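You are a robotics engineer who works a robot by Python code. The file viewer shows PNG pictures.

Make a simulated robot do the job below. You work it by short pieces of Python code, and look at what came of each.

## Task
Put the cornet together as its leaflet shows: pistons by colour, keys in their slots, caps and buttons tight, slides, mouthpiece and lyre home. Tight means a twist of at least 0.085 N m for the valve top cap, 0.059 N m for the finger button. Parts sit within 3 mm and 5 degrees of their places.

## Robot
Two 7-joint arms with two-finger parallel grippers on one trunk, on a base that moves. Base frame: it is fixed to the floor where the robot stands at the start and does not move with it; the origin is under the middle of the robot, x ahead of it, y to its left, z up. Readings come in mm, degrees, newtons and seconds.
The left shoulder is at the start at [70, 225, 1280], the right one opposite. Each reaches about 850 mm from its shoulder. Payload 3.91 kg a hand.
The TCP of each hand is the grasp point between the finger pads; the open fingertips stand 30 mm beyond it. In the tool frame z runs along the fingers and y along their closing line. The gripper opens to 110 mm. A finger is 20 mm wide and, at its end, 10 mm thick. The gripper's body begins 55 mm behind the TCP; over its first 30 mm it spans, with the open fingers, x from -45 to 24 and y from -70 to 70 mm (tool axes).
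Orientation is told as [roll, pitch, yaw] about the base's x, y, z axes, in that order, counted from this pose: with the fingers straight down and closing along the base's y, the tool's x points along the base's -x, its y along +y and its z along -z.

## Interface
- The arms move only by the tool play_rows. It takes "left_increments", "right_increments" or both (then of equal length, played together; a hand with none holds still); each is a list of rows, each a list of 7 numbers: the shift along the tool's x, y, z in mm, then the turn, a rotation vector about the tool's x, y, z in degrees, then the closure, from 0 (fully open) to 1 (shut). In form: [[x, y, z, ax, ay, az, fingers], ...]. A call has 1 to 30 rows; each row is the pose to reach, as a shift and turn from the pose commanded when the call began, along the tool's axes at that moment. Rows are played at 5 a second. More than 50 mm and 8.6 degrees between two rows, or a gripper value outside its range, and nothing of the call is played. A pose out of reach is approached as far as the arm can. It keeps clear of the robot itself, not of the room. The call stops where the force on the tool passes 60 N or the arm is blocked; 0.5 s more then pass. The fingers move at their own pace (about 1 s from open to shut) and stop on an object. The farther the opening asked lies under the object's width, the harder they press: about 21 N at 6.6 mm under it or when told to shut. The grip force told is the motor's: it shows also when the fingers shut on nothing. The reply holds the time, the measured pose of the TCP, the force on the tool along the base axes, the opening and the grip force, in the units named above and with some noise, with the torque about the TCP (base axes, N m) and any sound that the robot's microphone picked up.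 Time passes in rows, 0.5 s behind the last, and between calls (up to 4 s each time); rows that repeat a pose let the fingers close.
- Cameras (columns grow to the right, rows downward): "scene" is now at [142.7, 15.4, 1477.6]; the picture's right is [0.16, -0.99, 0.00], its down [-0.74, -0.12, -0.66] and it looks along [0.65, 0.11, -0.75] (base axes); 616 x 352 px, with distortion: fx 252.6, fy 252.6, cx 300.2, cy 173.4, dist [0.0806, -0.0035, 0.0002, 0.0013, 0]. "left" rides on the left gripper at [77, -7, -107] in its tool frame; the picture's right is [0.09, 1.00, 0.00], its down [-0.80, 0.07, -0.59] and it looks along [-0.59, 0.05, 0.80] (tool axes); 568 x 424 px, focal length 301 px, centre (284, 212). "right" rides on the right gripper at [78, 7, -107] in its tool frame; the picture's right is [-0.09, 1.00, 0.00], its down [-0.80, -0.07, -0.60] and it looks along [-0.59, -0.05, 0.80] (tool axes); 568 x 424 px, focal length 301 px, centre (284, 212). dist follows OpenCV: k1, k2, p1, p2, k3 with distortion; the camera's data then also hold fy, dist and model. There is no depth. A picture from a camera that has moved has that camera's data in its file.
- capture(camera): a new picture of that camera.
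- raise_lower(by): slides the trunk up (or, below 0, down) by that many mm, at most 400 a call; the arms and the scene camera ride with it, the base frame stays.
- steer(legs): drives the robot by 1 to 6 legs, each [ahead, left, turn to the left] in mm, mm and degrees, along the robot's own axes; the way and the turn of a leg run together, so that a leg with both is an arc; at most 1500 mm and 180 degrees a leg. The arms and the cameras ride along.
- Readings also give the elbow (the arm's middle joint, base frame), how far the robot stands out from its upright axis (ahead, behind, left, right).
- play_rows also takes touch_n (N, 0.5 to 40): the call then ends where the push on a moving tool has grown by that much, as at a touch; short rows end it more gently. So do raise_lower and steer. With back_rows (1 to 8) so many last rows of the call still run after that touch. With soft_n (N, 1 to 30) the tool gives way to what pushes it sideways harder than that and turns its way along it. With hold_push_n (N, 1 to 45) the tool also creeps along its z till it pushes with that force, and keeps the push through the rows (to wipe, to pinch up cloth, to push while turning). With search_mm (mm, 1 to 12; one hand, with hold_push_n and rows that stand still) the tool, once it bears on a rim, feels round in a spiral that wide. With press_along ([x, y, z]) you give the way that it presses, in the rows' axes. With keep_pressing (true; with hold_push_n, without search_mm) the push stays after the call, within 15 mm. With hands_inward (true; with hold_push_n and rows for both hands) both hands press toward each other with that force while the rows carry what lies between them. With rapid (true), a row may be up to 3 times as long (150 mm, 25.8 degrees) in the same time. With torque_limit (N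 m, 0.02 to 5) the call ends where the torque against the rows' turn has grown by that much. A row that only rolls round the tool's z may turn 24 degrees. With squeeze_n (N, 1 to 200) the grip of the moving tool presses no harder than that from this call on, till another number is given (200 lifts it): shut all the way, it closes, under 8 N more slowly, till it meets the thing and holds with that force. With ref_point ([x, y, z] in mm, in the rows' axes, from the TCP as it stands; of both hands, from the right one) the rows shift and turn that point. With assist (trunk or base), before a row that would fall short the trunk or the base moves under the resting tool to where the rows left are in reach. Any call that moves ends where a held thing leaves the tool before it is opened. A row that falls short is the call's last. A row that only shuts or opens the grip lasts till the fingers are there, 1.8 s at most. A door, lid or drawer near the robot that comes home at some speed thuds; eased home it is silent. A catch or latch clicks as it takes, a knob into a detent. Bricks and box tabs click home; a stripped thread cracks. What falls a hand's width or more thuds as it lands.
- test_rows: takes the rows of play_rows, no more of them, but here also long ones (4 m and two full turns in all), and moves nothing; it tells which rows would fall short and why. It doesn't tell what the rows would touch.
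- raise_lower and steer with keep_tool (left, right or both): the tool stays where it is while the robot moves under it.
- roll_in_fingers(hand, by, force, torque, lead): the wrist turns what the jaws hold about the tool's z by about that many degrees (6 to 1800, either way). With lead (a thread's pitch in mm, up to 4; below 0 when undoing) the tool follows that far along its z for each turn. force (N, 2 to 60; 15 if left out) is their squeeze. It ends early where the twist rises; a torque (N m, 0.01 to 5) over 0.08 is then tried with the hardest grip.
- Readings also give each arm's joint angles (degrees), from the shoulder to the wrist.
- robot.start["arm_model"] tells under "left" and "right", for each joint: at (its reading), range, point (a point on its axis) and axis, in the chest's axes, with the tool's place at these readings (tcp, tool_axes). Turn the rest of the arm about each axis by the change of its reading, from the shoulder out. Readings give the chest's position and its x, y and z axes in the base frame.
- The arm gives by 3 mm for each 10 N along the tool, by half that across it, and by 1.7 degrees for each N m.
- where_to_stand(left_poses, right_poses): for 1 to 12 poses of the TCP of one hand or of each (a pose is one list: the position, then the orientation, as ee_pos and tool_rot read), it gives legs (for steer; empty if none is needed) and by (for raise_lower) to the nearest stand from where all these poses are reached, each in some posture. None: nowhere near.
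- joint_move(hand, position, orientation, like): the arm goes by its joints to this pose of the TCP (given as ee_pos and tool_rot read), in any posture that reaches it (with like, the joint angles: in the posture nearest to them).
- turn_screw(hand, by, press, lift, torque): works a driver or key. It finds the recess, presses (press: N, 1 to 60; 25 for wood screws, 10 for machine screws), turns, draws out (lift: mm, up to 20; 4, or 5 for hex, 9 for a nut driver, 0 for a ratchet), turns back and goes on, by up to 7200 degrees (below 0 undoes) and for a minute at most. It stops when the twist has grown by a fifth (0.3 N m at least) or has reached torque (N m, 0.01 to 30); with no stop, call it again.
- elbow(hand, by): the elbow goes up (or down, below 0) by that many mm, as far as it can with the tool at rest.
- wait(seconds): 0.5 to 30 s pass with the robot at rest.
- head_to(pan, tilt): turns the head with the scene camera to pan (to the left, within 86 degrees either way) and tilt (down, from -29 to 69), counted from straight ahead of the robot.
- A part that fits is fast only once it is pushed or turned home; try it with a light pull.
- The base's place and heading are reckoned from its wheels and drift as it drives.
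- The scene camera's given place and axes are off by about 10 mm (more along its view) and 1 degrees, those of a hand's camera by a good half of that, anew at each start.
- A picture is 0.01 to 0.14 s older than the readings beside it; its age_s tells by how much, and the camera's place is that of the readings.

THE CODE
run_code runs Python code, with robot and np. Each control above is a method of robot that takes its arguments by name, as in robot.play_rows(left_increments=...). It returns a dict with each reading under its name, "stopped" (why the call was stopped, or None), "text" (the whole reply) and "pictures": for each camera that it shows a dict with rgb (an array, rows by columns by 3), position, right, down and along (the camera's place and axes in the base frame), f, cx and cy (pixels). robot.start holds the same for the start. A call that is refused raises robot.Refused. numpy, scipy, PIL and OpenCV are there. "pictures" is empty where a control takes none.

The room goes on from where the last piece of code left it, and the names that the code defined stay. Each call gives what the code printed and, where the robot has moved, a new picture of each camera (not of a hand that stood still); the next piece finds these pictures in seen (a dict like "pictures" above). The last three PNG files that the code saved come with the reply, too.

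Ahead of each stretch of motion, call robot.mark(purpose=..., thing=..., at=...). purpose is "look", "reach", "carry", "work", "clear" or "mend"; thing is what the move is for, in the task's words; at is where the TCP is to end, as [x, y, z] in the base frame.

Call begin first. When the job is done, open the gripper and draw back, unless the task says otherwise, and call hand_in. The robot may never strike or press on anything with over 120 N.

Request:
begin()

```text
The code runs in /workdir/runs/start0.
time: 0.0
left_ee_pos: [438.8, 264.7, 1182.1]
left_tool_rot: [-0.2, -0.1, 0.0]
left_ft_force: [-0.6, -0.5, 0.3]
left_ft_torque: [0.0, 0.02, -0.01]
left_opening: 109.8
left_gripper_force: 0.0
left_joint angles: [-23.3, 138.8, 35.1, 112.7, -71.1, 40.1, 144.9]
left_elbow: [177.7, 413.0, 1487.6]
right_ee_pos: [370.7, -65.0, 1103.8]
right_tool_rot: [-0.1, 0.1, 0.1]
right_ft_force: [-0.1, 0.6, -0.3]
right_ft_torque: [-0.01, -0.01, 0.02]
right_opening: 110.0
right_gripper_force: 0.1
right_joint angles: [135.3, 23.0, -118.4, 123.6, -59.8, 29.6, -172.0]
right_elbow: [278.0, -328.5, 1473.5]
trunk travel left (down, up): [-775.0, 165.0]
robot x, y, heading: [0.3, -1.8, -0.1]
stands out: [490.0, 265.0, 495.0, 397.0]
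chest position: [4.3, 1.5, 1280.2]
chest axes: [[1.0, 0.0, -0.0035], [0.0, 1.0, -0.0008], [0.0035, 0.0008, 1.0]]
head pan, tilt: [9.3, 48.2]
at 0 s; pictures: scene, right, left
```

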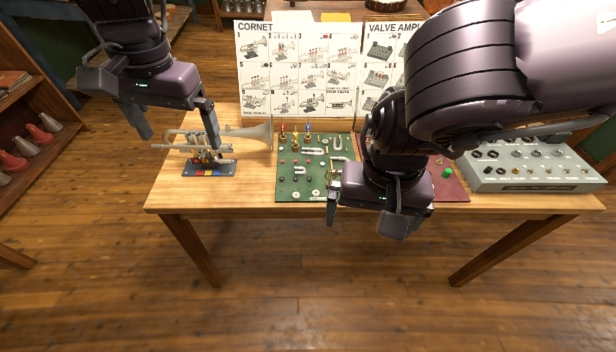

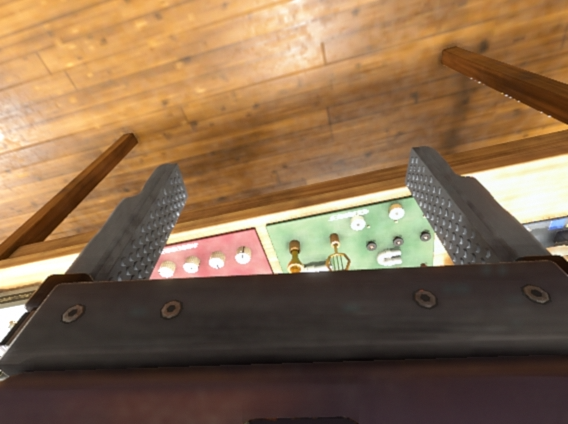

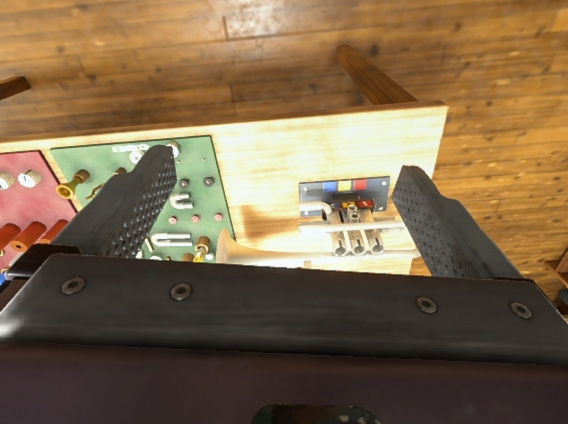

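```python
import cv2, os
from PIL import Image
print(robot.start.keys())
p=robot.start['pictures']
for k,v in p.items(): print(k,{a:(b if a!='rgb' else b.shape) for a,b in v.items()})
print(robot.start['arm_model'])
def crop(pic,box,s,name):
    im=Image.fromarray(pic['rgb']).crop(box)
    im=im.resize((int(im.width*s),int(im.height*s)),Image.LANCZOS); im.save(name)
crop(p['scene'],(225,10,425,125),7,'a.png')
crop(p['scene'],(140,105,380,215),6,'b.png')
```

```text
dict_keys(['stopped', 'text', 'time', 'left_ee_pos', 'left_tool_rot', 'left_ft_force', 'left_ft_torque', 'left_opening', 'left_gripper_force', 'left_joint angles', 'left_elbow', 'right_ee_pos', 'right_tool_rot', 'right_ft_force', 'right_ft_torque', 'right_opening', 'right_gripper_force', 'right_joint angles', 'right_elbow', 'trunk travel left (down, up)', 'robot x, y, heading', 'stands out', 'chest position', 'chest axes', 'head pan, tilt', 'pictures', 'arm_model'])
scene {'position': array([ 142.7,   15.4, 1477.6]), 'right': array([ 1.608e-01, -9.870e-01,  2.000e-04]), 'down': array([-0.7386, -0.1205, -0.6633]), 'along': array([ 0.6547,  0.1065, -0.7483]), 'f': 252.6, 'cx': 300.2, 'cy': 173.4, 'fy': 252.6, 'dist': array([ 0.0806, -0.0035,  0.0002,  0.0013,  0.    ]), 'model': 'radial', 'age_s': 0.133, 'rgb': (352, 616, 3)}
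right {'position': array([ 292. ,  -56.4, 1208.7]), 'right': array([ 8.770e-02,  9.961e-01, -4.000e-04]), 'down': array([ 0.8014, -0.0703,  0.5939]), 'along': array([ 0.5917, -0.0525, -0.8045]), 'f': 300.6, 'cx': 284.0, 'cy': 212.0, 'age_s': 0.134, 'rgb': (424, 568, 3)}
left {'position': array([ 362.6,  258.7, 1288.2]), 'right': array([-9.00e-02,  9.96e-01,  4.00e-04]), 'down': array([0.8012, 0.0723, 0.594 ]), 'along': array([ 0.5915,  0.0538, -0.8045]), 'f': 300.6, 'cx': 284.0, 'cy': 212.0, 'age_s': 0.124, 'rgb': (424, 568, 3)}
{'left': {'at': [-23.35, 138.84, 35.11, 112.73, -71.08, 40.15, 144.92], 'range': [[-66.0, 170.0], [-23.0, 147.0], [-147.0, 147.0], [2.0, 144.0], [-84.0, 84.0], [-115.0, 115.0], [-172.0, 172.0]], 'point': [[65.5, 154.0, 0.6], [65.5, 224.0, 0.6], [92.1, 283.2, 63.0], [172.2, 412.6, 209.0], [388.9, 235.1, 152.5], [428.9, 263.0, 95.5], [429.2, 263.0, 40.5]], 'axis': [[0.0, -1.0, -0.0008], [0.9195, 0.0003, -0.393], [-0.2959, -0.6576, -0.6928], [0.3172, 0.6165, -0.7206], [-0.6211, -0.4392, -0.6491], [-0.5751, 0.8181, -0.0032], [-0.0066, -0.0007, 1.0]], 'slides': [False, False, False, False, False, False, False], 'tcp': [430.1, 263.1, -94.5], 'tool_axes': [[-1.0, -0.0006, -0.0066], [-0.0006, 1.0, 0.0007], [0.0066, 0.0007, -1.0]]}, 'right': {'at': [135.34, 23.05, -118.42, 123.58, -59.84, 29.57, -171.97], 'range': [[-66.0, 170.0], [-23.0, 147.0], [-147.0, 147.0], [2.0, 144.0], [-84.0, 84.0], [-115.0, 115.0], [-172.0, 172.0]], 'point': [[65.5, -156.0, 0.3], [65.5, -226.0, 0.2], [123.5, -261.3, 59.3], [270.4, -327.4, 195.5], [323.9, -71.0, 81.3], [360.9, -65.8, 16.3], [361.3, -65.8, -38.7]], 'axis': [[0.0, -1.0, -0.0008], [0.7138, 0.0006, -0.7003], [0.6444, -0.392, 0.6565], [-0.4973, 0.4374, 0.7493], [0.8582, 0.1211, 0.4989], [-0.1396, 0.9902, -0.0002], [0.0062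, 0.0007, -1.0]], 'slides': [False, False, False, False, False, False, False], 'tcp': [362.1, -65.7, -173.7], 'tool_axes': [[-1.0, 0.0, -0.0062], [0.0, 1.0, 0.0007], [0.0062, 0.0007, -1.0]]}}
at 0 s; pictures: a.png, b.png
```

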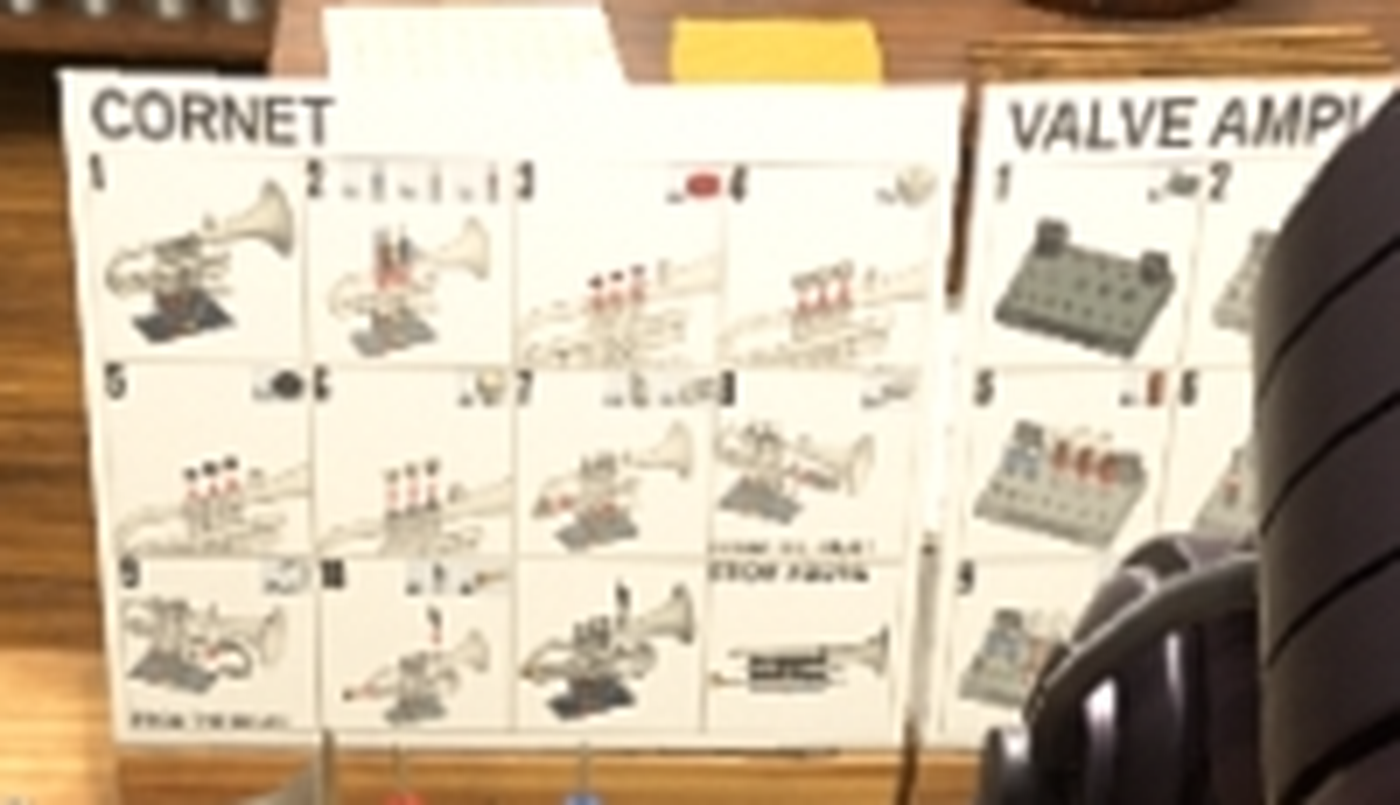

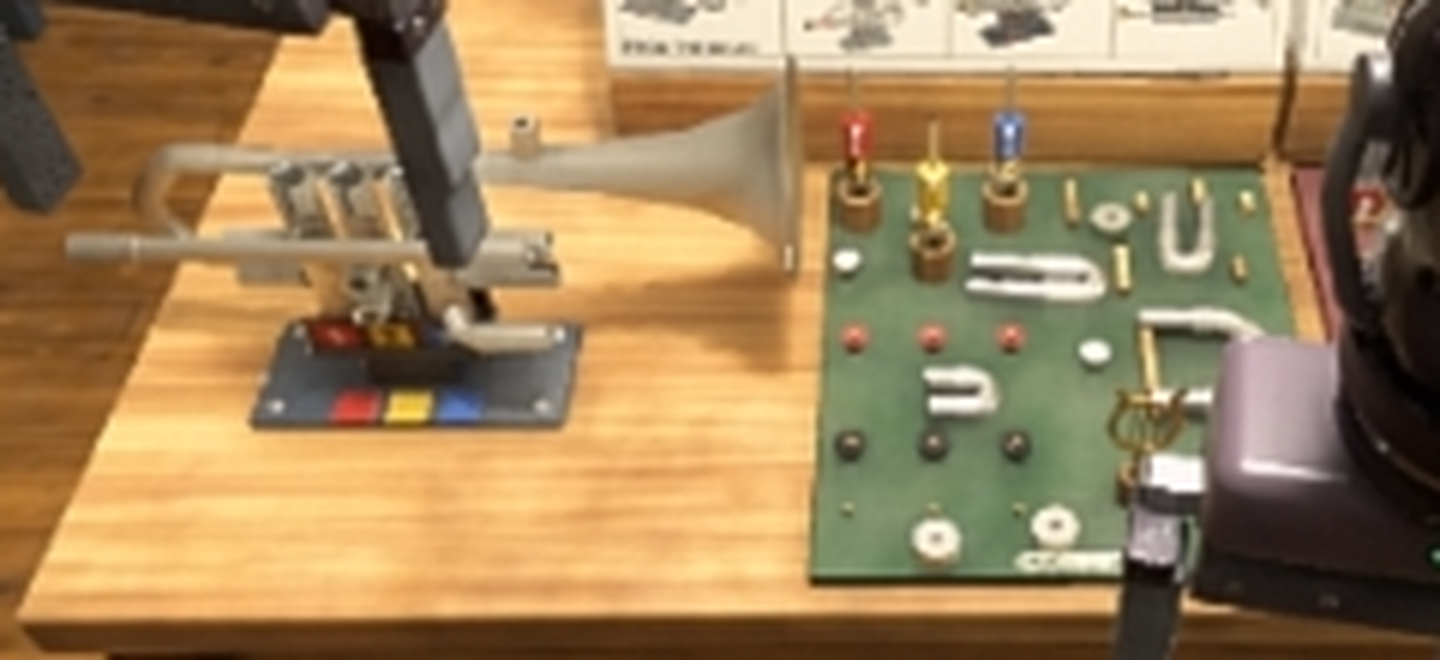

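```python
from scipy.spatial.transform import Rotation as Rot
np.set_printoptions(precision=2,suppress=True,linewidth=150)
def ray(pic,u,v):
    f=pic['f']; fy=pic.get('fy',f)
    if 'dist' in pic:
        K=np.array([[f,0,pic['cx']],[0,fy,pic['cy']],[0,0,1.]])
        x,y=cv2.undistortPoints(np.array([[[u,v]]],float),K,np.array(pic['dist'],float))[0,0]
    else: x,y=(u-pic['cx'])/f,(v-pic['cy'])/fy
    d=x*np.array(pic['right'])+y*np.array(pic['down'])+np.array(pic['along'])
    return np.array(pic['position'],float),d/np.linalg.norm(d)
def onz(pic,u,v,z):
    o,d=ray(pic,u,v); return o+d*(z-o[2])/d[2]
def onax(pic,u,v,ax,val):
    o,d=ray(pic,u,v); return o+d*(val-o[ax])/d[ax]
def proj(pic,P):
    P=np.atleast_2d(np.array(P,float))-pic['position']
    x=P@pic['right'];y=P@pic['down'];z=P@pic['along']
    x=x/z;y=y/z
    if 'dist' in pic:
        k1,k2,p1,p2,k3=pic['dist'];r2=x*x+y*y;g=1+k1*r2+k2*r2*r2+k3*r2**3
        x,y=x*g+2*p1*x*y+p2*(r2+2*x*x),y*g+p1*(r2+2*y*y)+2*p2*x*y
    return np.squeeze(np.stack([pic['cx']+pic['f']*x,pic['cy']+pic.get('fy',pic['f'])*y],-1))
def tri(*obs):
    A=np.zeros((3,3));b=np.zeros(3);R=[]
    for pic,u,v in obs:
        o,d=ray(pic,u,v);M=np.eye(3)-np.outer(d,d);A+=M;b+=M@o;R.append((o,M))
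    P=np.linalg.solve(A,b)
    return P,[round(float(np.linalg.norm(M@(P-o))),2) for o,M in R]
from PIL import ImageDraw
def zoom(pic,box,s,name,pts=None,grid=True,step=None,gamma=None):
    x0,y0,x1,y1=[int(round(b)) for b in box]
    rgb=pic['rgb']
    if gamma: rgb=(255*(rgb/255.)**gamma).astype(np.uint8)
    im=Image.fromarray(rgb).crop((x0,y0,x1,y1))
    im=im.resize((int(im.width*s),int(im.height*s)),Image.BICUBIC)
    d=ImageDraw.Draw(im)
    if grid:
        step=step or (10 if s>=5 else 20)
        for x in range((x0//step+1)*step,x1,step):
            X=(x-x0+.5)*s; d.line([X,0,X,8],fill=(0,255,255)); d.text((X+2,8),str(x),fill=(0,255,255))
        for y in range((y0//step+1)*step,y1,step):
            Y=(y-y0+.5)*s; d.line([0,Y,8,Y],fill=(0,255,255)); d.text((10,Y-5),str(y),fill=(0,255,255))
    if pts is not None:
        for u,v in np.atleast_2d(pts):
            X=(u-x0+.5)*s;Y=(v-y0+.5)*s
            d.ellipse([X-1.5,Y-1.5,X+1.5,Y+1.5],fill=(255,0,255))
    if name: im.save(name)
    return im
S0=p['scene'];L0=p['left'];R0=p['right']
zoom(L0,(280,150,440,280),8,'a.png')
zoom(L0,(30,120,250,280),6,'b.png')
zoom(R0,(250,180,450,290),7,'c.png')
print(tri((S0,143.3,207.5),(L0,447,106)))
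print(tri((S0,275,201),(L0,211,135)))
print(tri((S0,182,175.5),(L0,390,176)))
```

```text
(array([454.77, 471.66, 916.73]), [5.44, 5.44])
(array([552.63, 162.13, 861.62]), [8.31, 8.31])
(array([546.5 , 412.68, 945.01]), [2.47, 2.47])
at 0 s; pictures: a.png, b.png, c.png
```

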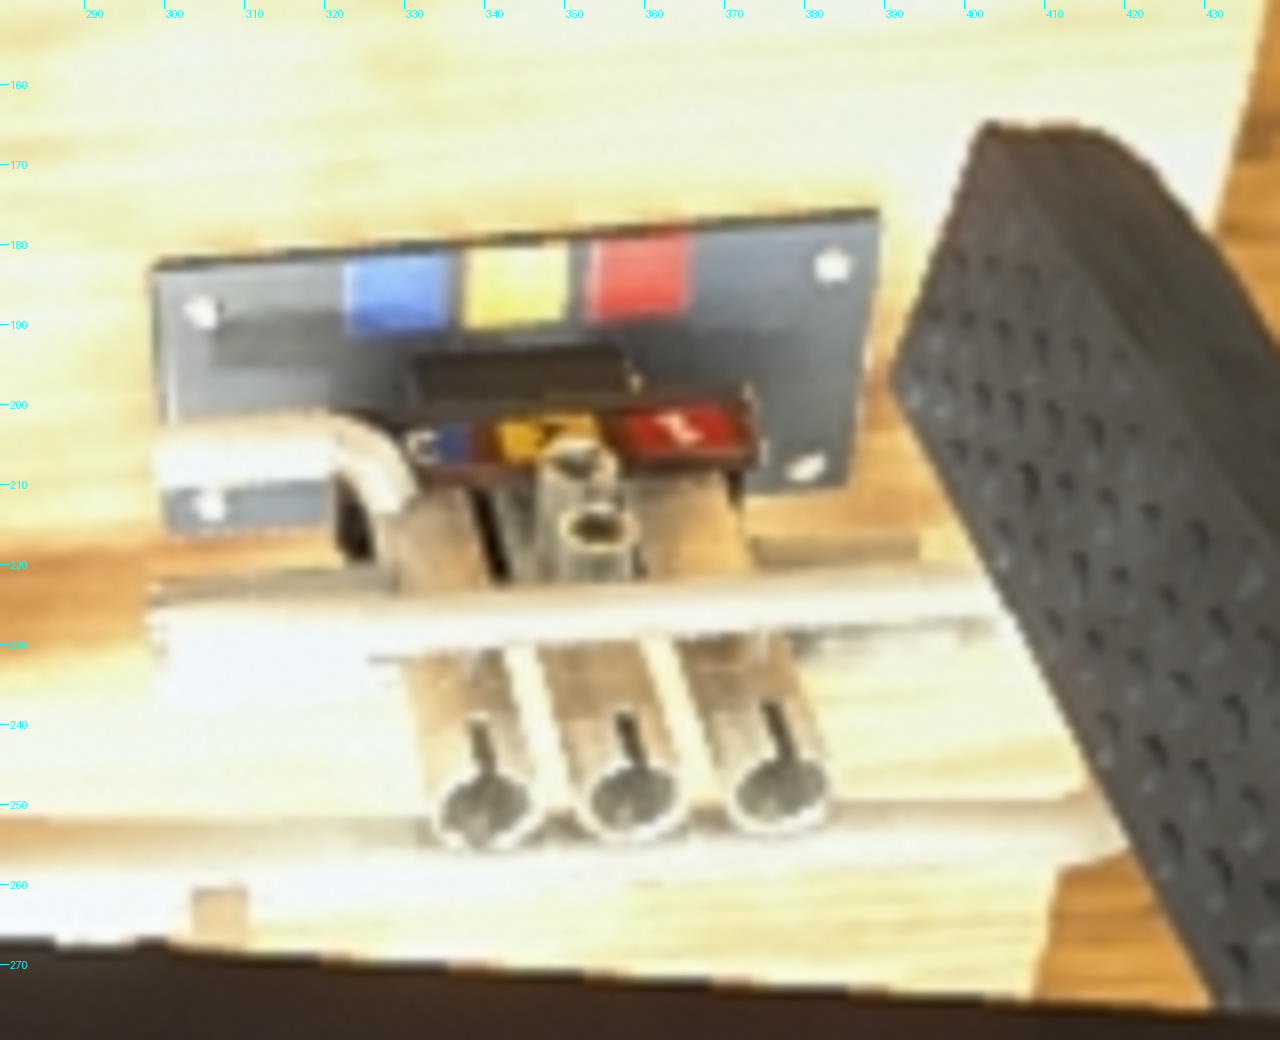

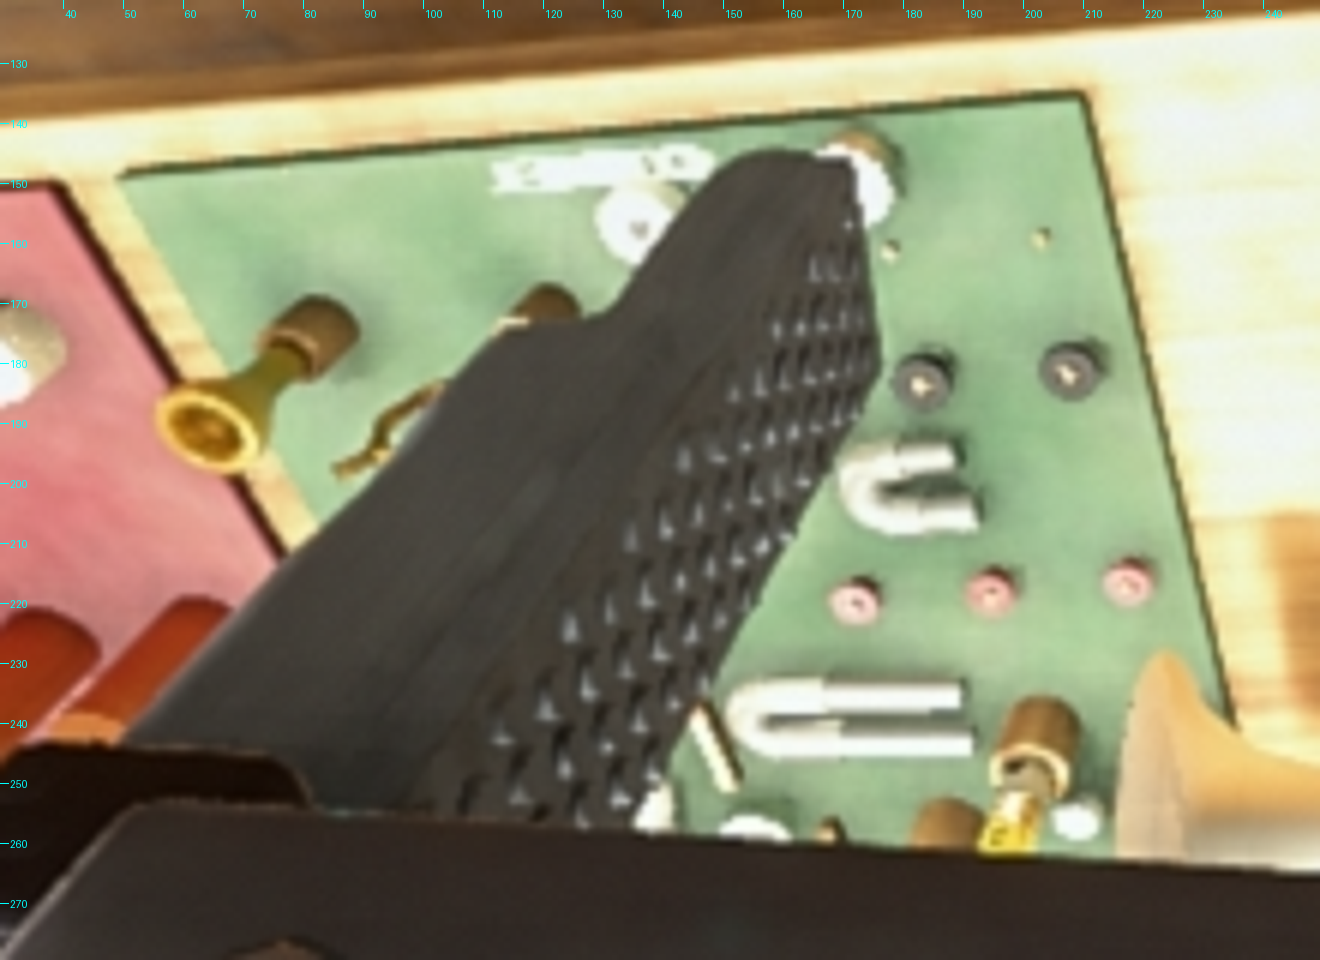

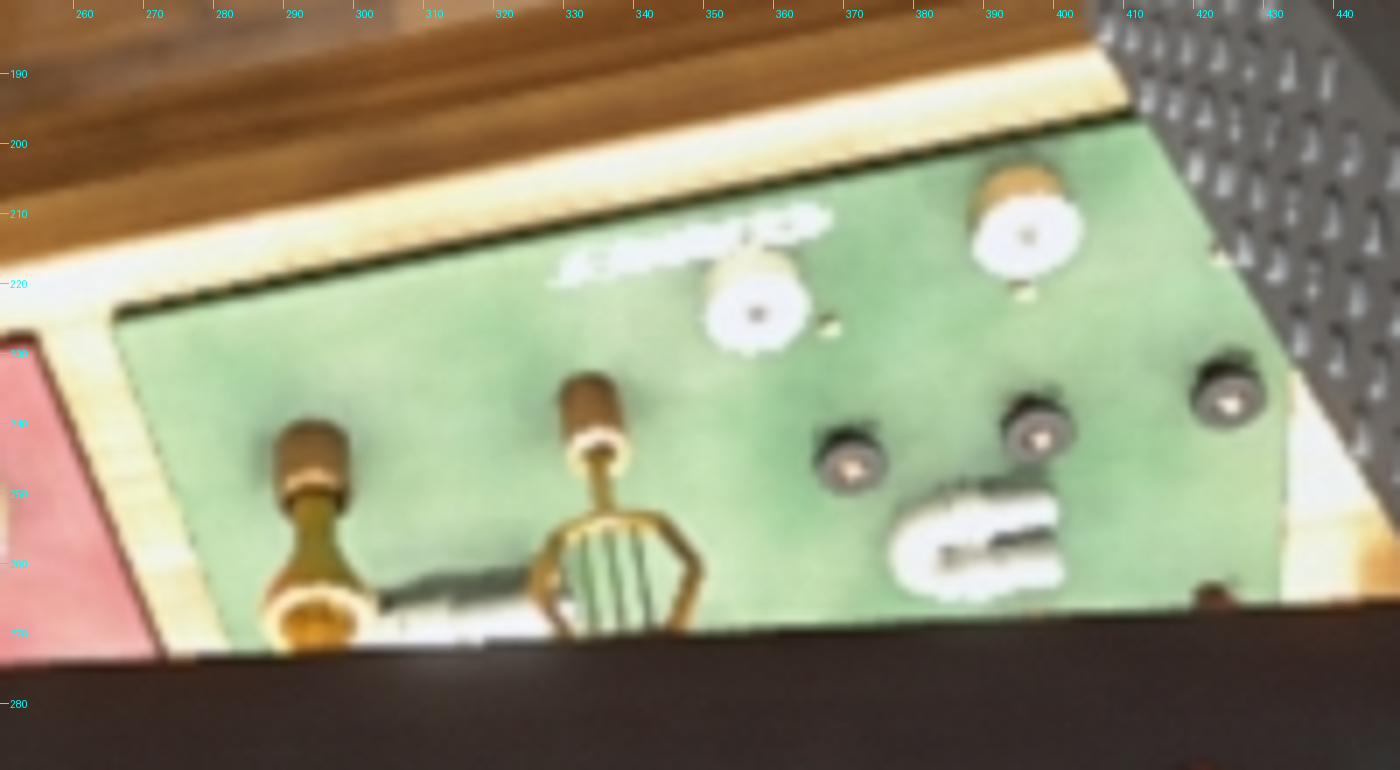

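```python
print(tri((R0,266,224.5),(L0,50,148.5)))
print(tri((R0,357.8,224.3),(L0,136,157.5)))
print(tri((R0,425,237),(L0,207.5,182)))
print(tri((R0,398,242),(L0,183,183.5)))
print(tri((R0,423.5,216),(L0,203,159)))
print(tri((R0,425,237),(L0,207.5,182),(S0,281.5,179)))
print(tri((R0,357.8,224.3),(L0,136,157.5),(S0,315.7,192.7)))
```

```text
(array([ 611.45, -116.23,  811.64]), [3.17, 3.17])
(array([606.2 ,  34.71, 831.73]), [1.7, 1.7])
(array([645.39, 149.23, 828.84]), [1.24, 1.24])
(array([652.62, 105.72, 828.84]), [1.05, 1.05])
(array([605.44, 142.3 , 821.39]), [0.7, 0.7])
(array([647. , 153.1, 839.5]), [11.15, 6.32, 17.06])
(array([607.8 ,  38.78, 842.59]), [10.9, 5.01, 15.56])
at 0 s; pictures: none, as the robot has not moved
```

```python
for n,(u,v) in dict(tabFL=(143.3,207.5),matFL=(275,201),matBL=(279,132.5),matBR=(352,132),leafBL=(241.5,116),leafBR=(356,117),standFL=(182,175.5),standFR=(234.5,175.5),standBR=(237,159),p1=(283,141),p2=(295.5,150),p3=(307.5,141)).items():
    print(n,onz(S0,u,v,820))
for n,(u,v) in dict(tabFL=(447,106),matFL=(211,135),standFL=(389,176),standFR=(298.5,182.5),standBR=(300,216)).items():
    print('L',n,onz(L0,u,v,820))
print(onax(S0,235,20,0,1000),onax(S0,241.5,116,0,1000))
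print(tri((S0,188.3,134.3),(L0,377,248.5)),tri((S0,197.5,134.3),(L0,358.3,249.3)))
```

```text
tabFL [505.32 556.25 820.  ]
matFL [589.9 169.  820. ]
matBL [922.73 229.39 820.  ]
matBR [972.5  -61.63 820.  ]
leafBL [1003.94  412.35  820.  ]
leafBR [1076.01  -75.29  820.  ]
standFL [643.95 504.34 820.  ]
standFR [672.18 330.4  820.  ]
standBR [750.21 347.8  820.  ]
p1 [874.66 202.83 820.  ]
p2 [832.08 145.62 820.  ]
p3 [890.13 108.07 820.  ]
L tabFL [482.76 521.21 820.  ]
L matFL [562.32 157.6  820.  ]
L standFL [610.8  468.89 820.  ]
L standFR [638.56 310.12 820.  ]
L standBR [713.71 322.05 820.  ]
[1000.    362.59 1185.26] [1000.    410.53  823.01]
(array([ 579.24,  372.6 , 1060.87]), [9.31, 9.31]) (array([ 592.58,  357.97, 1050.86]), [10.1, 10.1])
at 0 s; pictures: none, as the robot has not moved
```

```python
from scipy.optimize import least_squares
AM=robot.start['arm_model']
RB=np.diag([-1.,1,-1])
def rpy2R(r): return Rot.from_euler('xyz',r,degrees=True).as_matrix()@RB
def R2rpy(R): return Rot.from_matrix(R@RB.T).as_euler('xyz',degrees=True)
def fk(h,q,allp=False):
    m=AM[h]; R=np.eye(3);t=np.zeros(3);P=[]
    for i in range(7):
        a=np.array(m['axis'][i]);a=a/np.linalg.norm(a);pt=np.array(m['point'][i])
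        P.append(R@pt+t)
        Ri=Rot.from_rotvec(a*np.radians(q[i]-m['at'][i])).as_matrix()
        t=t+R@(pt-Ri@pt);R=R@Ri
    out=(R@np.array(m['tcp'])+t, R@np.array(m['tool_axes']).T)
    return out+(np.array(P),) if allp else out
for h in ('left','right'):
    t,R,P=fk(h,AM[h]['at'],True); print(t,np.linalg.norm(np.diff(P,axis=0),axis=1), np.linalg.norm(P[3]-P[1]),np.linalg.norm(P[5]-P[3]))
print('leg',onz(S0,218,287,0),onz(S0,455,287,0),onz(L0,343,46,0),onz(R0,447,50,0),onz(R0,130,135,0))
def T2B(x,y,z,a=10.):
    c,s=np.cos(np.radians(a)),np.sin(np.radians(a)); return [c*x-s*y,s*x+c*y,z]
lp=[T2B(725,275,1100)+[0,0,10],T2B(725,275,1000)+[0,0,10],T2B(700,450,960)+[0,0,10],T2B(880,0,900)+[0,0,10],T2B(620,0,850)+[0,0,10]]
rp=[T2B(880,-50,900)+[0,0,10],T2B(880,-180,850)+[0,0,10],T2B(725,275,1100)+[0,0,10],T2B(620,0,850)+[0,0,10]]
print(robot.where_to_stand(left_poses=lp,right_poses=rp))
```

```text
[430.1 263.1 -94.5] [ 70.    90.03 210.89 285.76  75.02  55.  ] 300.64166377932384 318.0523541808801
[ 362.1  -65.7 -173.7] [ 70.    90.02 210.95 285.74  74.97  55.  ] 300.67933084932855 329.7536201469212
leg [538.76 538.14   0.  ] [ 758.27 -734.06    0.  ] [512.06 496.86   0.  ] [514.83 508.33  -0.  ] [ 723.56 -744.9     0.  ]
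{'stopped': None, 'text': 'legs: None\nby: None', 'legs': None, 'by': None, 'pictures': {}}
at 0 s; pictures: scene
```

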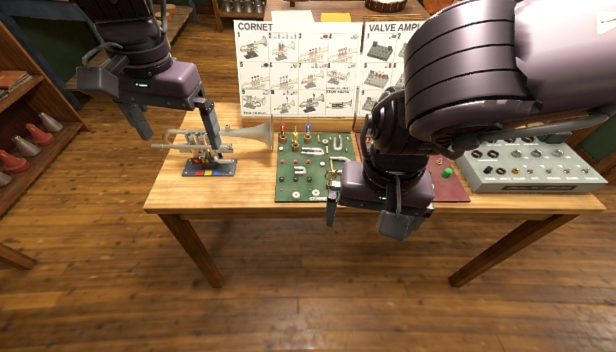

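```python
def _rv(a,th):
    K=np.array([[0,-a[2],a[1]],[a[2],0,-a[0]],[-a[1],a[0],0]]);return np.eye(3)+np.sin(th)*K+(1-np.cos(th))*K@K
AX={h:np.array([np.array(a)/np.linalg.norm(a) for a in AM[h]['axis']]) for h in AM}
PT={h:np.array(AM[h]['point']) for h in AM}
RNG={h:np.array(AM[h]['range']) for h in AM}
def fkj(h,q):
    m=AM[h];R=np.eye(3);t=np.zeros(3);P=[];A=[]
    for i in range(7):
        P.append(R@PT[h][i]+t);A.append(R@AX[h][i])
        Ri=_rv(AX[h][i],np.radians(q[i]-m['at'][i]))
        t=t+R@(PT[h][i]-Ri@PT[h][i]);R=R@Ri
    tcp=R@np.array(m['tcp'])+t;P=np.array(P);A=np.array(A)
    J=np.vstack([np.cross(A,tcp-P).T,200*A.T])*np.pi/180
    return tcp,R@np.array(m['tool_axes']).T,P,J
def ik(h,p,R,q0,margin=3,n=60):
    q=np.array(q0,float);lo=RNG[h][:,0]+margin;hi=RNG[h][:,1]-margin;q=np.clip(q,lo,hi)
    for it in range(n):
        t,Rc,P,J=fkj(h,q)
        e=np.r_[p-t,200*Rot.from_matrix(R@Rc.T).as_rotvec()]
        if np.linalg.norm(e)<.3: break
        free=np.ones(7,bool)
        for _ in range(3):
            Jf=J*free;dq=Jf.T@np.linalg.solve(Jf@Jf.T+0.05*np.eye(6),e)
            bad=((q<=lo+1e-6)&(dq<0))|((q>=hi-1e-6)&(dq>0))
            if not bad.any():break
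            free&=~bad
        m=np.abs(dq).max()
        if m>15:dq*=15/m
        q=np.clip(q+dq,lo,hi)
    return q,np.linalg.norm(e),P
rng=np.random.default_rng(0)
def ikall(h,p,R,n=20):
    out=[]
    for k in range(n):
        q0=AM[h]['at'] if k==0 else rng.uniform(RNG[h][:,0],RNG[h][:,1])
        q,e,P=ik(h,np.array(p,float),R,q0)
        if e<1: out.append((q,P[3]))
    return out
for z in (-450,-350,-250,-150):
    print('z',z)
    for y in (400,250,100,-50,-200):
        row=[]
        for x in (300,400,450,500,550,600,650):
            q,e,P=ik('left',np.array([x,y,z]),rpy2R([0,0,0]),AM['left']['at']); row.append('%4d'%e)
        print(y,' '.join(row))
for pp in ([450,250,-250],[500,0,-400]):
    for q,el in ikall('left',pp,rpy2R([0,0,0]),14): print(pp,q.round(),el.round())
```

```text
z -450
400    0   10   27   48   72  101  130
250   26   41   55   74   96  123  149
100   98  110  121  137  156  176  202
-50  189  198  208  220  236  253  274
-200  293  301  310  318  331  350  368
z -350
400    0    0    0    0   11   40   71
250    0    0    0   14   38   64   93
100   48   51   63   79   98  121  150
-50  140  144  153  168  187  205  226
-200  249  253  261  271  285  302  322
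z -250
400    0    0    0    0    0   11   41
250    3    0    0    0    7   33   62
100   50   21   31   47   66   89  113
-50  123  116  121  133  149  171  193
-200  224  225  230  239  251  268  287
z -150
400    0    0    0    0    0   10   40
250    6    0    0    0    5   26   60
100   50   11   21   38   63   92  124
-50  119  124  132  148  168  192  219
-200  212  207  212  221  233  250  268
[450, 250, -250] [-46. 140.  33. 112. -55.  21. 152.] [247. 407. 155.]
[450, 250, -250] [-43. 144.  28. 113. -49.  23. 154.] [247. 393. 171.]
[450, 250, -250] [-43. 144.  28. 113. -49.  23. 154.] [247. 393. 171.]
[450, 250, -250] [-48. 138.  36. 112. -58.  20. 151.] [248. 414. 145.]
[500, 0, -400] [  30.   -8.  -44.   70.   66. -107.  -22.] [ 227.  170. -247.]
[500, 0, -400] [  91.    2. -120.   71.  -61.   10.  161.] [366. 219.  -5.]
[500, 0, -400] [  26.  -20.   -2.   68.  -71. -108.   81.] [ 207.  121. -244.]
[500, 0, -400] [  20.  -13.  -17.   79.  -26. -103.   46.] [ 183.  150. -266.]
at 0 s; pictures: none, as the robot has not moved
```

```python
q0=np.array(AM['right']['at'])
for yaw in (0,90,180,-90):
  for z in (-430,-230):
    print('right yaw',yaw,'z',z)
    for y in (-300,-150,0,100,200):
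        row=[]
        for x in (300,400,450,500,550,600):
            best=None
            for q7 in (-120,0,120):
                qq=q0.copy();qq[6]=q7
                q,e,P=ik('right',np.array([x,y,z]),rpy2R([0,0,yaw]),qq)
                if best is None or e<best[0]:best=(e,q)
                if e<1:break
            row.append('%4d(%4d)'%(best[0],best[1][6]))
        print('%5d'%y,' '.join(row))
```

```text
right yaw 0 z -430
 -300    0( 136)    0( 139)    0( 138)    0( 137)    0( 135)    0( 131)
 -150    0( 169)    0( 164)    0( 160)    0( 155)    0( 150)    0( 143)
    0    0(-159)    0(-169)    0( 169)    0( 165)    0( 157)    0( 149)
  100    0(-157)    0(-167)    0( 168)    0( 162)   17( 145)   53( 150)
  200   12( 169)   19( 149)   29( 136)   50( 117)   83(-169)   88(  87)
right yaw 0 z -230
 -300   13( 150)    0( 142)    0( 140)    0( 136)    0( 132)    0( 127)
 -150    8(-169)    0( 169)    0( 163)    0( 157)    0( 150)    0( 143)
    0    0(-152)    0(-168)    0(-168)    0( 168)    0( 160)    0( 150)
  100    0(-148)    0(-163)    0(-169)    0(-168)    3( 154)   25( 169)
  200   12(-164)   19(-169)   22( 168)   34( 159)   57(-169)   73(-169)
right yaw 90 z -430
 -300    0(  46)    0(  49)    0(  48)    0(  46)    0(  43)    0(  38)
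 -150    0(  82)    0(  73)    0(  68)    0(  63)    0(  57)    0(  50)
    0    0( 101)    0(  86)    0(  79)    0(  72)    0(  64)    0(  57)
  100    0( 104)    0(  89)    0(  81)    0(  72)   17(  55)   39(  78)
  200   11(  82)   19(  59)   29(  46)   48(  15)   78(  -3)   85( -18)
right yaw 90 z -230
 -300   13(  60)    0(  52)    0(  49)    0(  45)    0(  41)    0(  35)
 -150    0(  93)    0(  79)    0(  72)    0(  65)    0(  58)    0(  50)
    0    0( 112)    0(  93)    0(  85)    0(  76)    0(  67)    0(  56)
  100    0( 114)    0(  95)    0(  86)    0(  77)    3(  64)   26(  70)
  200   12( 105)   14(  87)   22(  78)   34(  69)   51(  60)   77(  77)
right yaw 180 z -430
 -300    0( -43)    0( -41)    0( -42)    0( -45)    0( -49)    0( -54)
 -150    0(  -8)    0( -18)    0( -23)    0( -29)    0( -35)    0( -43)
    0    0(  10)    0(  -5)    0( -12)    0( -20)    0( -29)    0( -32)
  100    0(  12)    0(  -3)    0( -11)    0( -21)   17( -34)   39( -11)
  200   11(  -7)   19( -30)   29( -43)   48( -74)   61( -81)   88(-107)
right yaw 180 z -230
 -300   13( -29)    0( -38)    0( -41)    0( -45)    0( -50)    0( -56)
 -150    0(   3)    0( -11)    0( -18)    0( -25)    0( -32)    0( -41)
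    0    0(  21)    0(   2)    0(  -6)    0( -15)    0( -24)    0( -36)
  100    0(  22)    0(   4)    0(  -5)    0( -15)    3( -25)   23(  -1)
  200   12(  15)   14(  -2)   22( -11)   34( -20)   51( -29)   72(  -3)
right yaw -90 z -430
 -300    0(-133)    0(-131)    0(-131)    0(-131)    0(-133)    0(-135)
 -150    0( -94)    0(-103)    0(-107)    0(-112)    0(-117)    0(-122)
    0    0( -74)    0( -88)    0( -94)    0(-101)    0(-108)    0(-120)
  100    0( -70)    0( -84)    0( -92)    0(-107)    2( 167)   31( 159)
  200    0( 168)   19(-120)   29(-133)   45( 169)   56(-169)   76(-169)
right yaw -90 z -230
 -300   13(-119)    0(-126)    0(-129)    0(-132)    0(-135)    0(-139)
 -150    0( -86)    0( -99)    0(-105)    0(-111)    0(-117)    0(-124)
    0    0( -65)    0( -83)    0( -91)    0( -99)    0(-107)    0(-115)
  100    0( -63)    0( -80)    0( -88)    0( -96)    3(-115)   23( -91)
  200   12( -74)   14( -92)   22(-101)   34(-110)   56(-108)   74(-101)
at 0 s; pictures: none, as the robot has not moved
```

```python
robot.mark(purpose='look',thing='table and robot base')
r=robot.head_to(pan=9.3,tilt=69); print(r['text'])
```

```text
time: 1.2
left_ee_pos: [439.2, 263.5, 1180.5]
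left_tool_rot: [-0.2, 0.0, 0.0]
left_ft_force: [0.5, 1.3, 0.3]
left_ft_torque: [-0.02, 0.0, 0.01]
left_opening: 109.8
left_gripper_force: 0.1
left_joint angles: [-23.4, 139.0, 35.1, 112.6, -71.1, 40.3, 144.9]
left_elbow: [176.8, 413.4, 1489.0]
right_ee_pos: [370.4, -64.9, 1103.7]
right_tool_rot: [-0.1, 0.1, 0.1]
right_ft_force: [0.6, 0.8, -0.3]
right_ft_torque: [-0.03, 0.03, 0.01]
right_opening: 110.0
right_gripper_force: 0.2
right_joint angles: [135.3, 23.0, -118.4, 123.6, -59.9, 29.6, -171.9]
right_elbow: [278.0, -328.5, 1473.5]
trunk travel left (down, up): [-775.0, 165.0]
robot x, y, heading: [0.3, -1.8, -0.1]
stands out: [491.0, 265.0, 495.0, 396.0]
chest position: [4.4, 1.5, 1280.2]
chest axes: [[1.0, 0.0, -0.0036], [0.0, 1.0, -0.0008], [0.0036, 0.0008, 1.0]]
head pan, tilt: [9.3, 68.6]
at 1 s; pictures: scene
```

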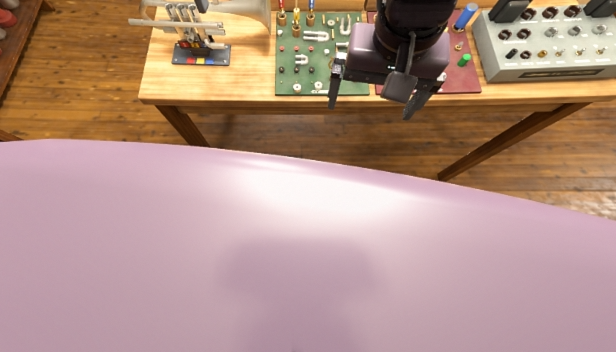

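```python
robot.mark(purpose='reach',thing='table with the cornet')
robot.head_to(pan=0,tilt=46)
r=robot.steer(legs=[[278,185,10]]); print(r['text'])
```

```text
time: 5.5
left_ee_pos: [646.3, 549.9, 1181.0]
left_tool_rot: [-0.1, 0.1, 9.8]
left_ft_force: [0.0, 0.5, -0.9]
left_ft_torque: [0.0, 0.04, 0.01]
left_opening: 109.8
left_gripper_force: 0.1
left_joint angles: [-23.3, 138.8, 35.1, 112.7, -71.1, 40.2, 144.9]
left_elbow: [364.9, 653.3, 1484.9]
right_ee_pos: [634.5, 213.3, 1103.6]
right_tool_rot: [0.0, 0.2, 9.6]
right_ft_force: [-0.8, 1.2, -0.1]
right_ft_torque: [-0.01, 0.03, 0.01]
right_opening: 110.0
right_gripper_force: 0.0
right_joint angles: [135.3, 23.0, -118.4, 123.6, -59.9, 29.6, -171.9]
right_elbow: [588.9, -59.9, 1476.2]
trunk travel left (down, up): [-775.0, 165.0]
robot x, y, heading: [259.8, 216.2, 9.9]
stands out: [491.0, 265.0, 496.0, 396.0]
chest position: [265.3, 215.0, 1279.8]
chest axes: [[0.9854, 0.1701, -0.004], [-0.1701, 0.9854, -0.0011], [0.0037, 0.0017, 1.0]]
head pan, tilt: [0.1, 46.1]
at 5 s; pictures: scene, right, left
```

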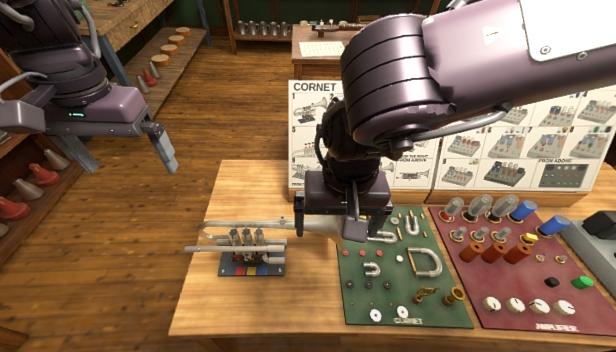

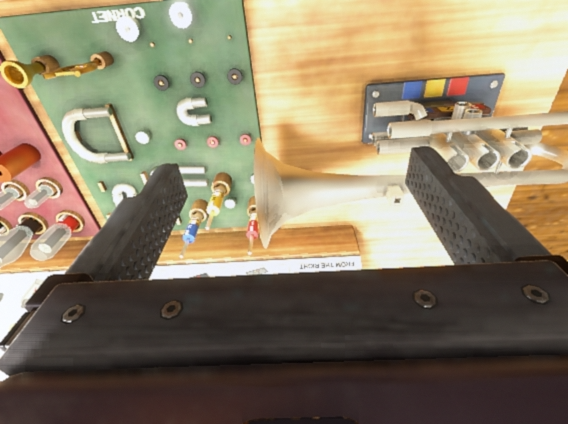

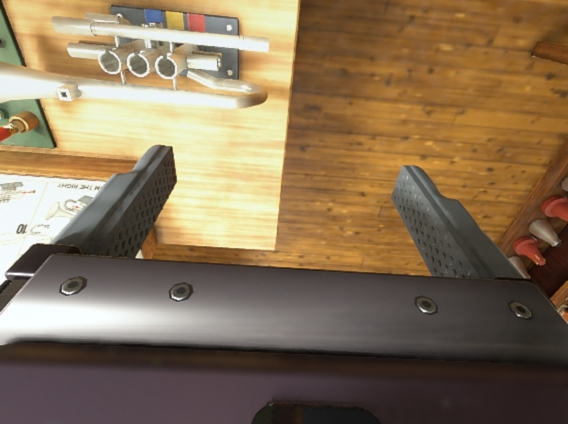

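```python
S1,R1,L1=seen['scene'],seen['right'],seen['left']
zoom(R1,(0,0,290,270),4.5,'a.png')
zoom(R1,(340,60,568,220),6,'b.png')
zoom(L1,(30,0,290,125),5.5,'c.png')
```

```text
at 5 s; pictures: a.png, b.png, c.png
```

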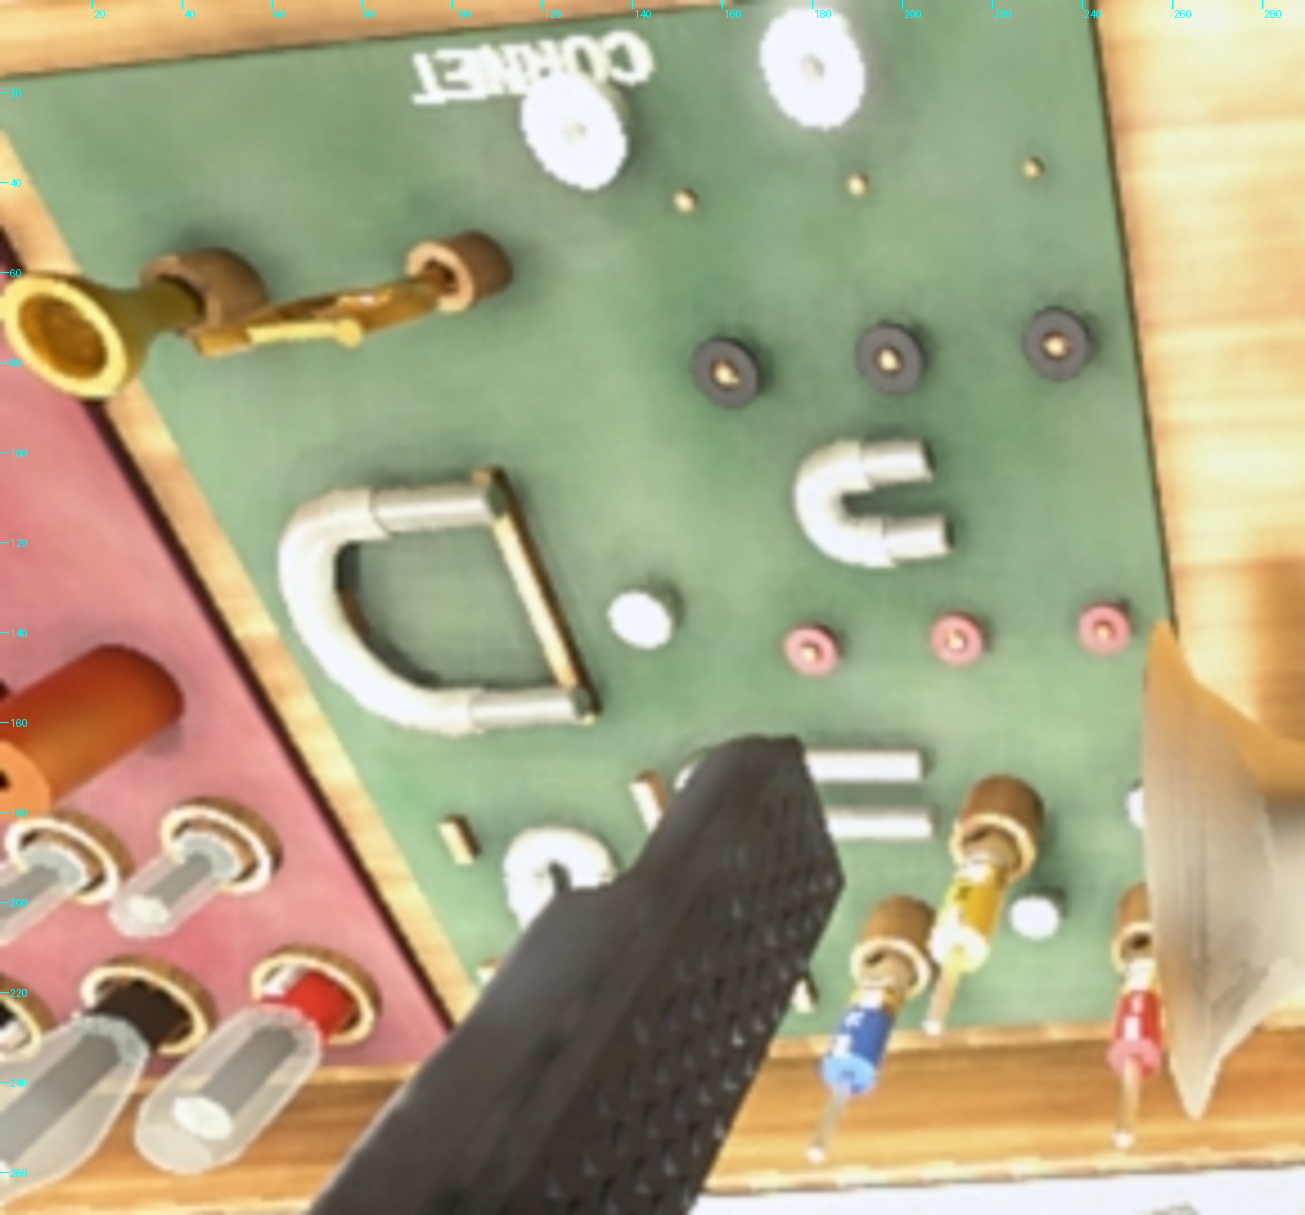

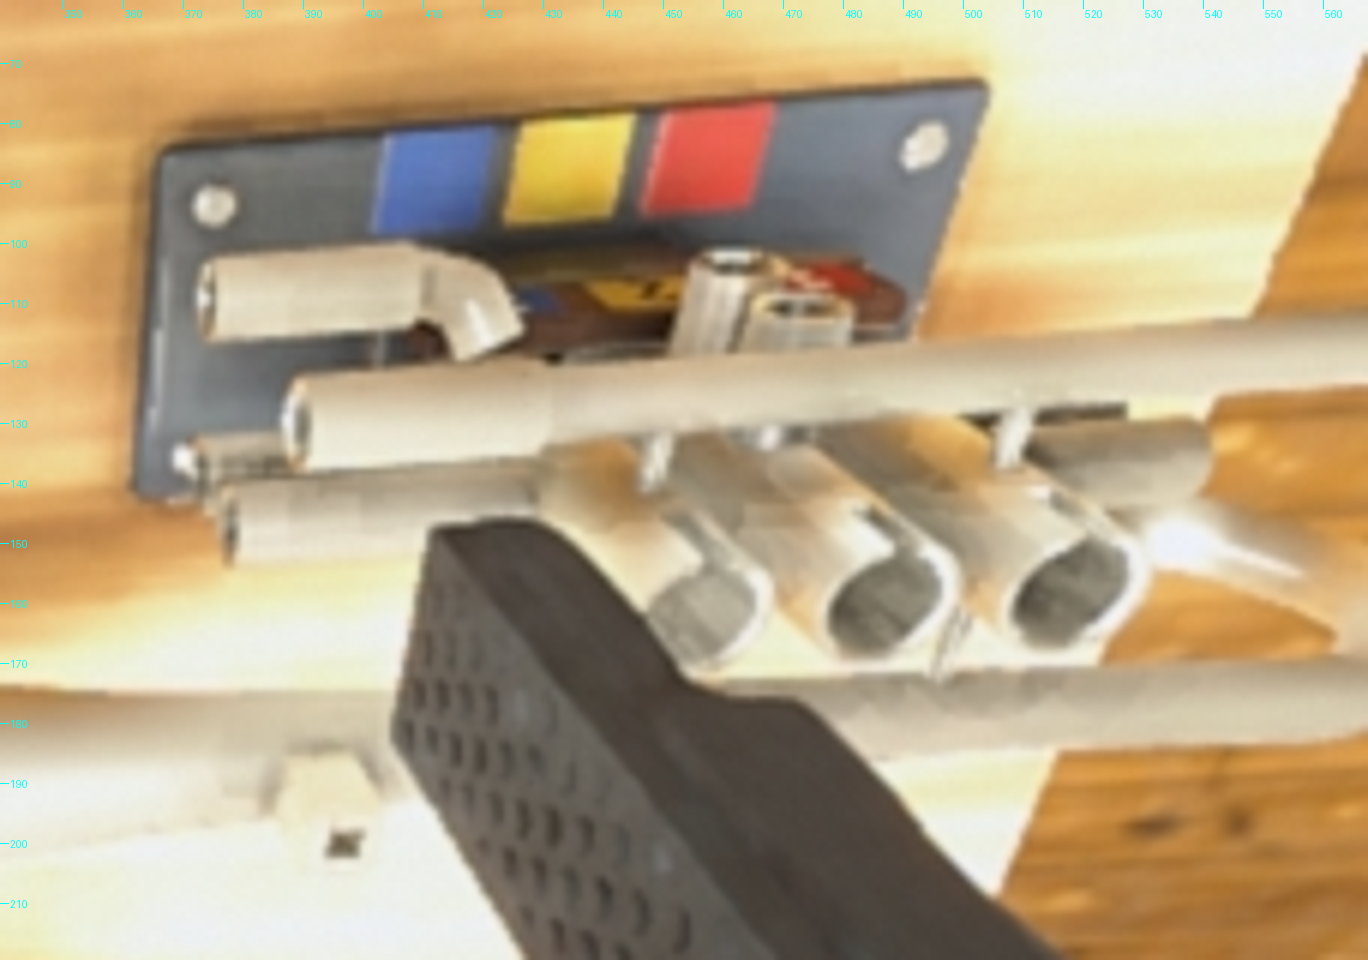

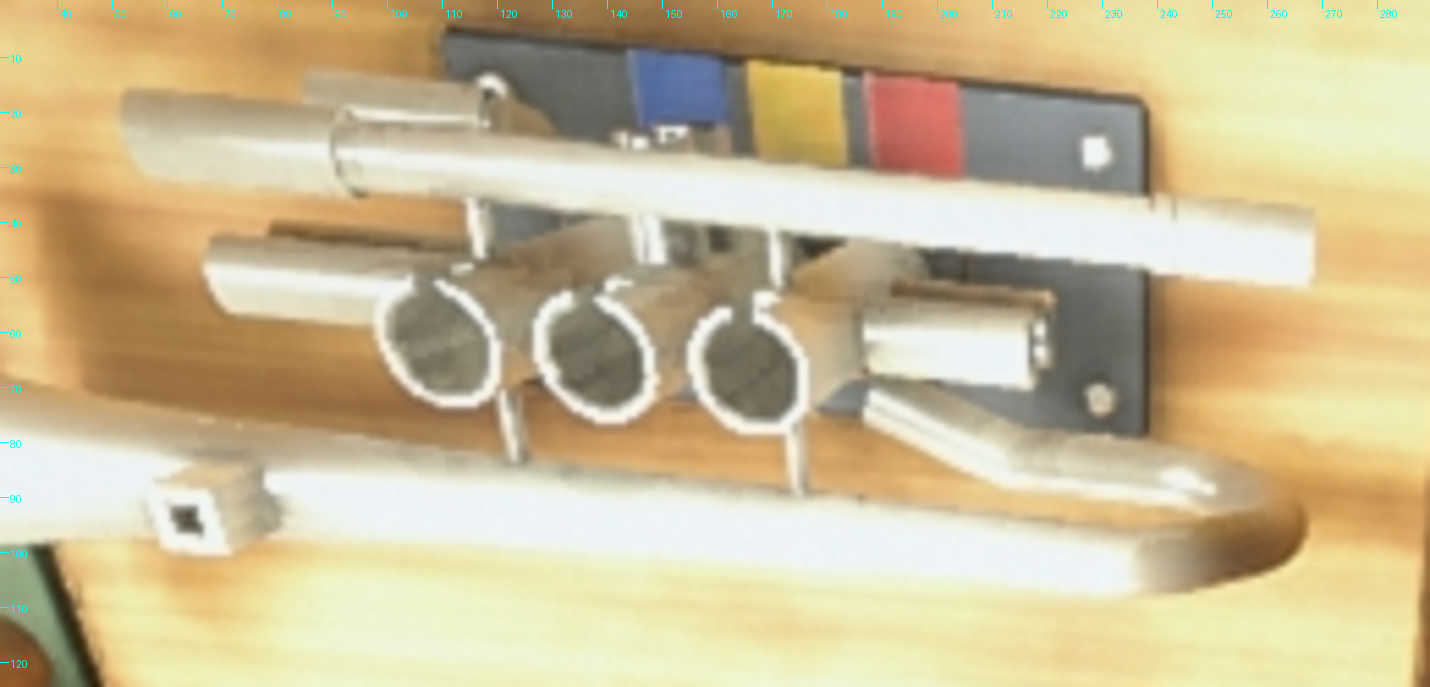

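```python
zoom(S1,(175,205,345,290),8,'a.png')
zoom(S1,(330,195,485,335),8,'b.png')
```

```text
at 5 s; pictures: a.png, b.png
```

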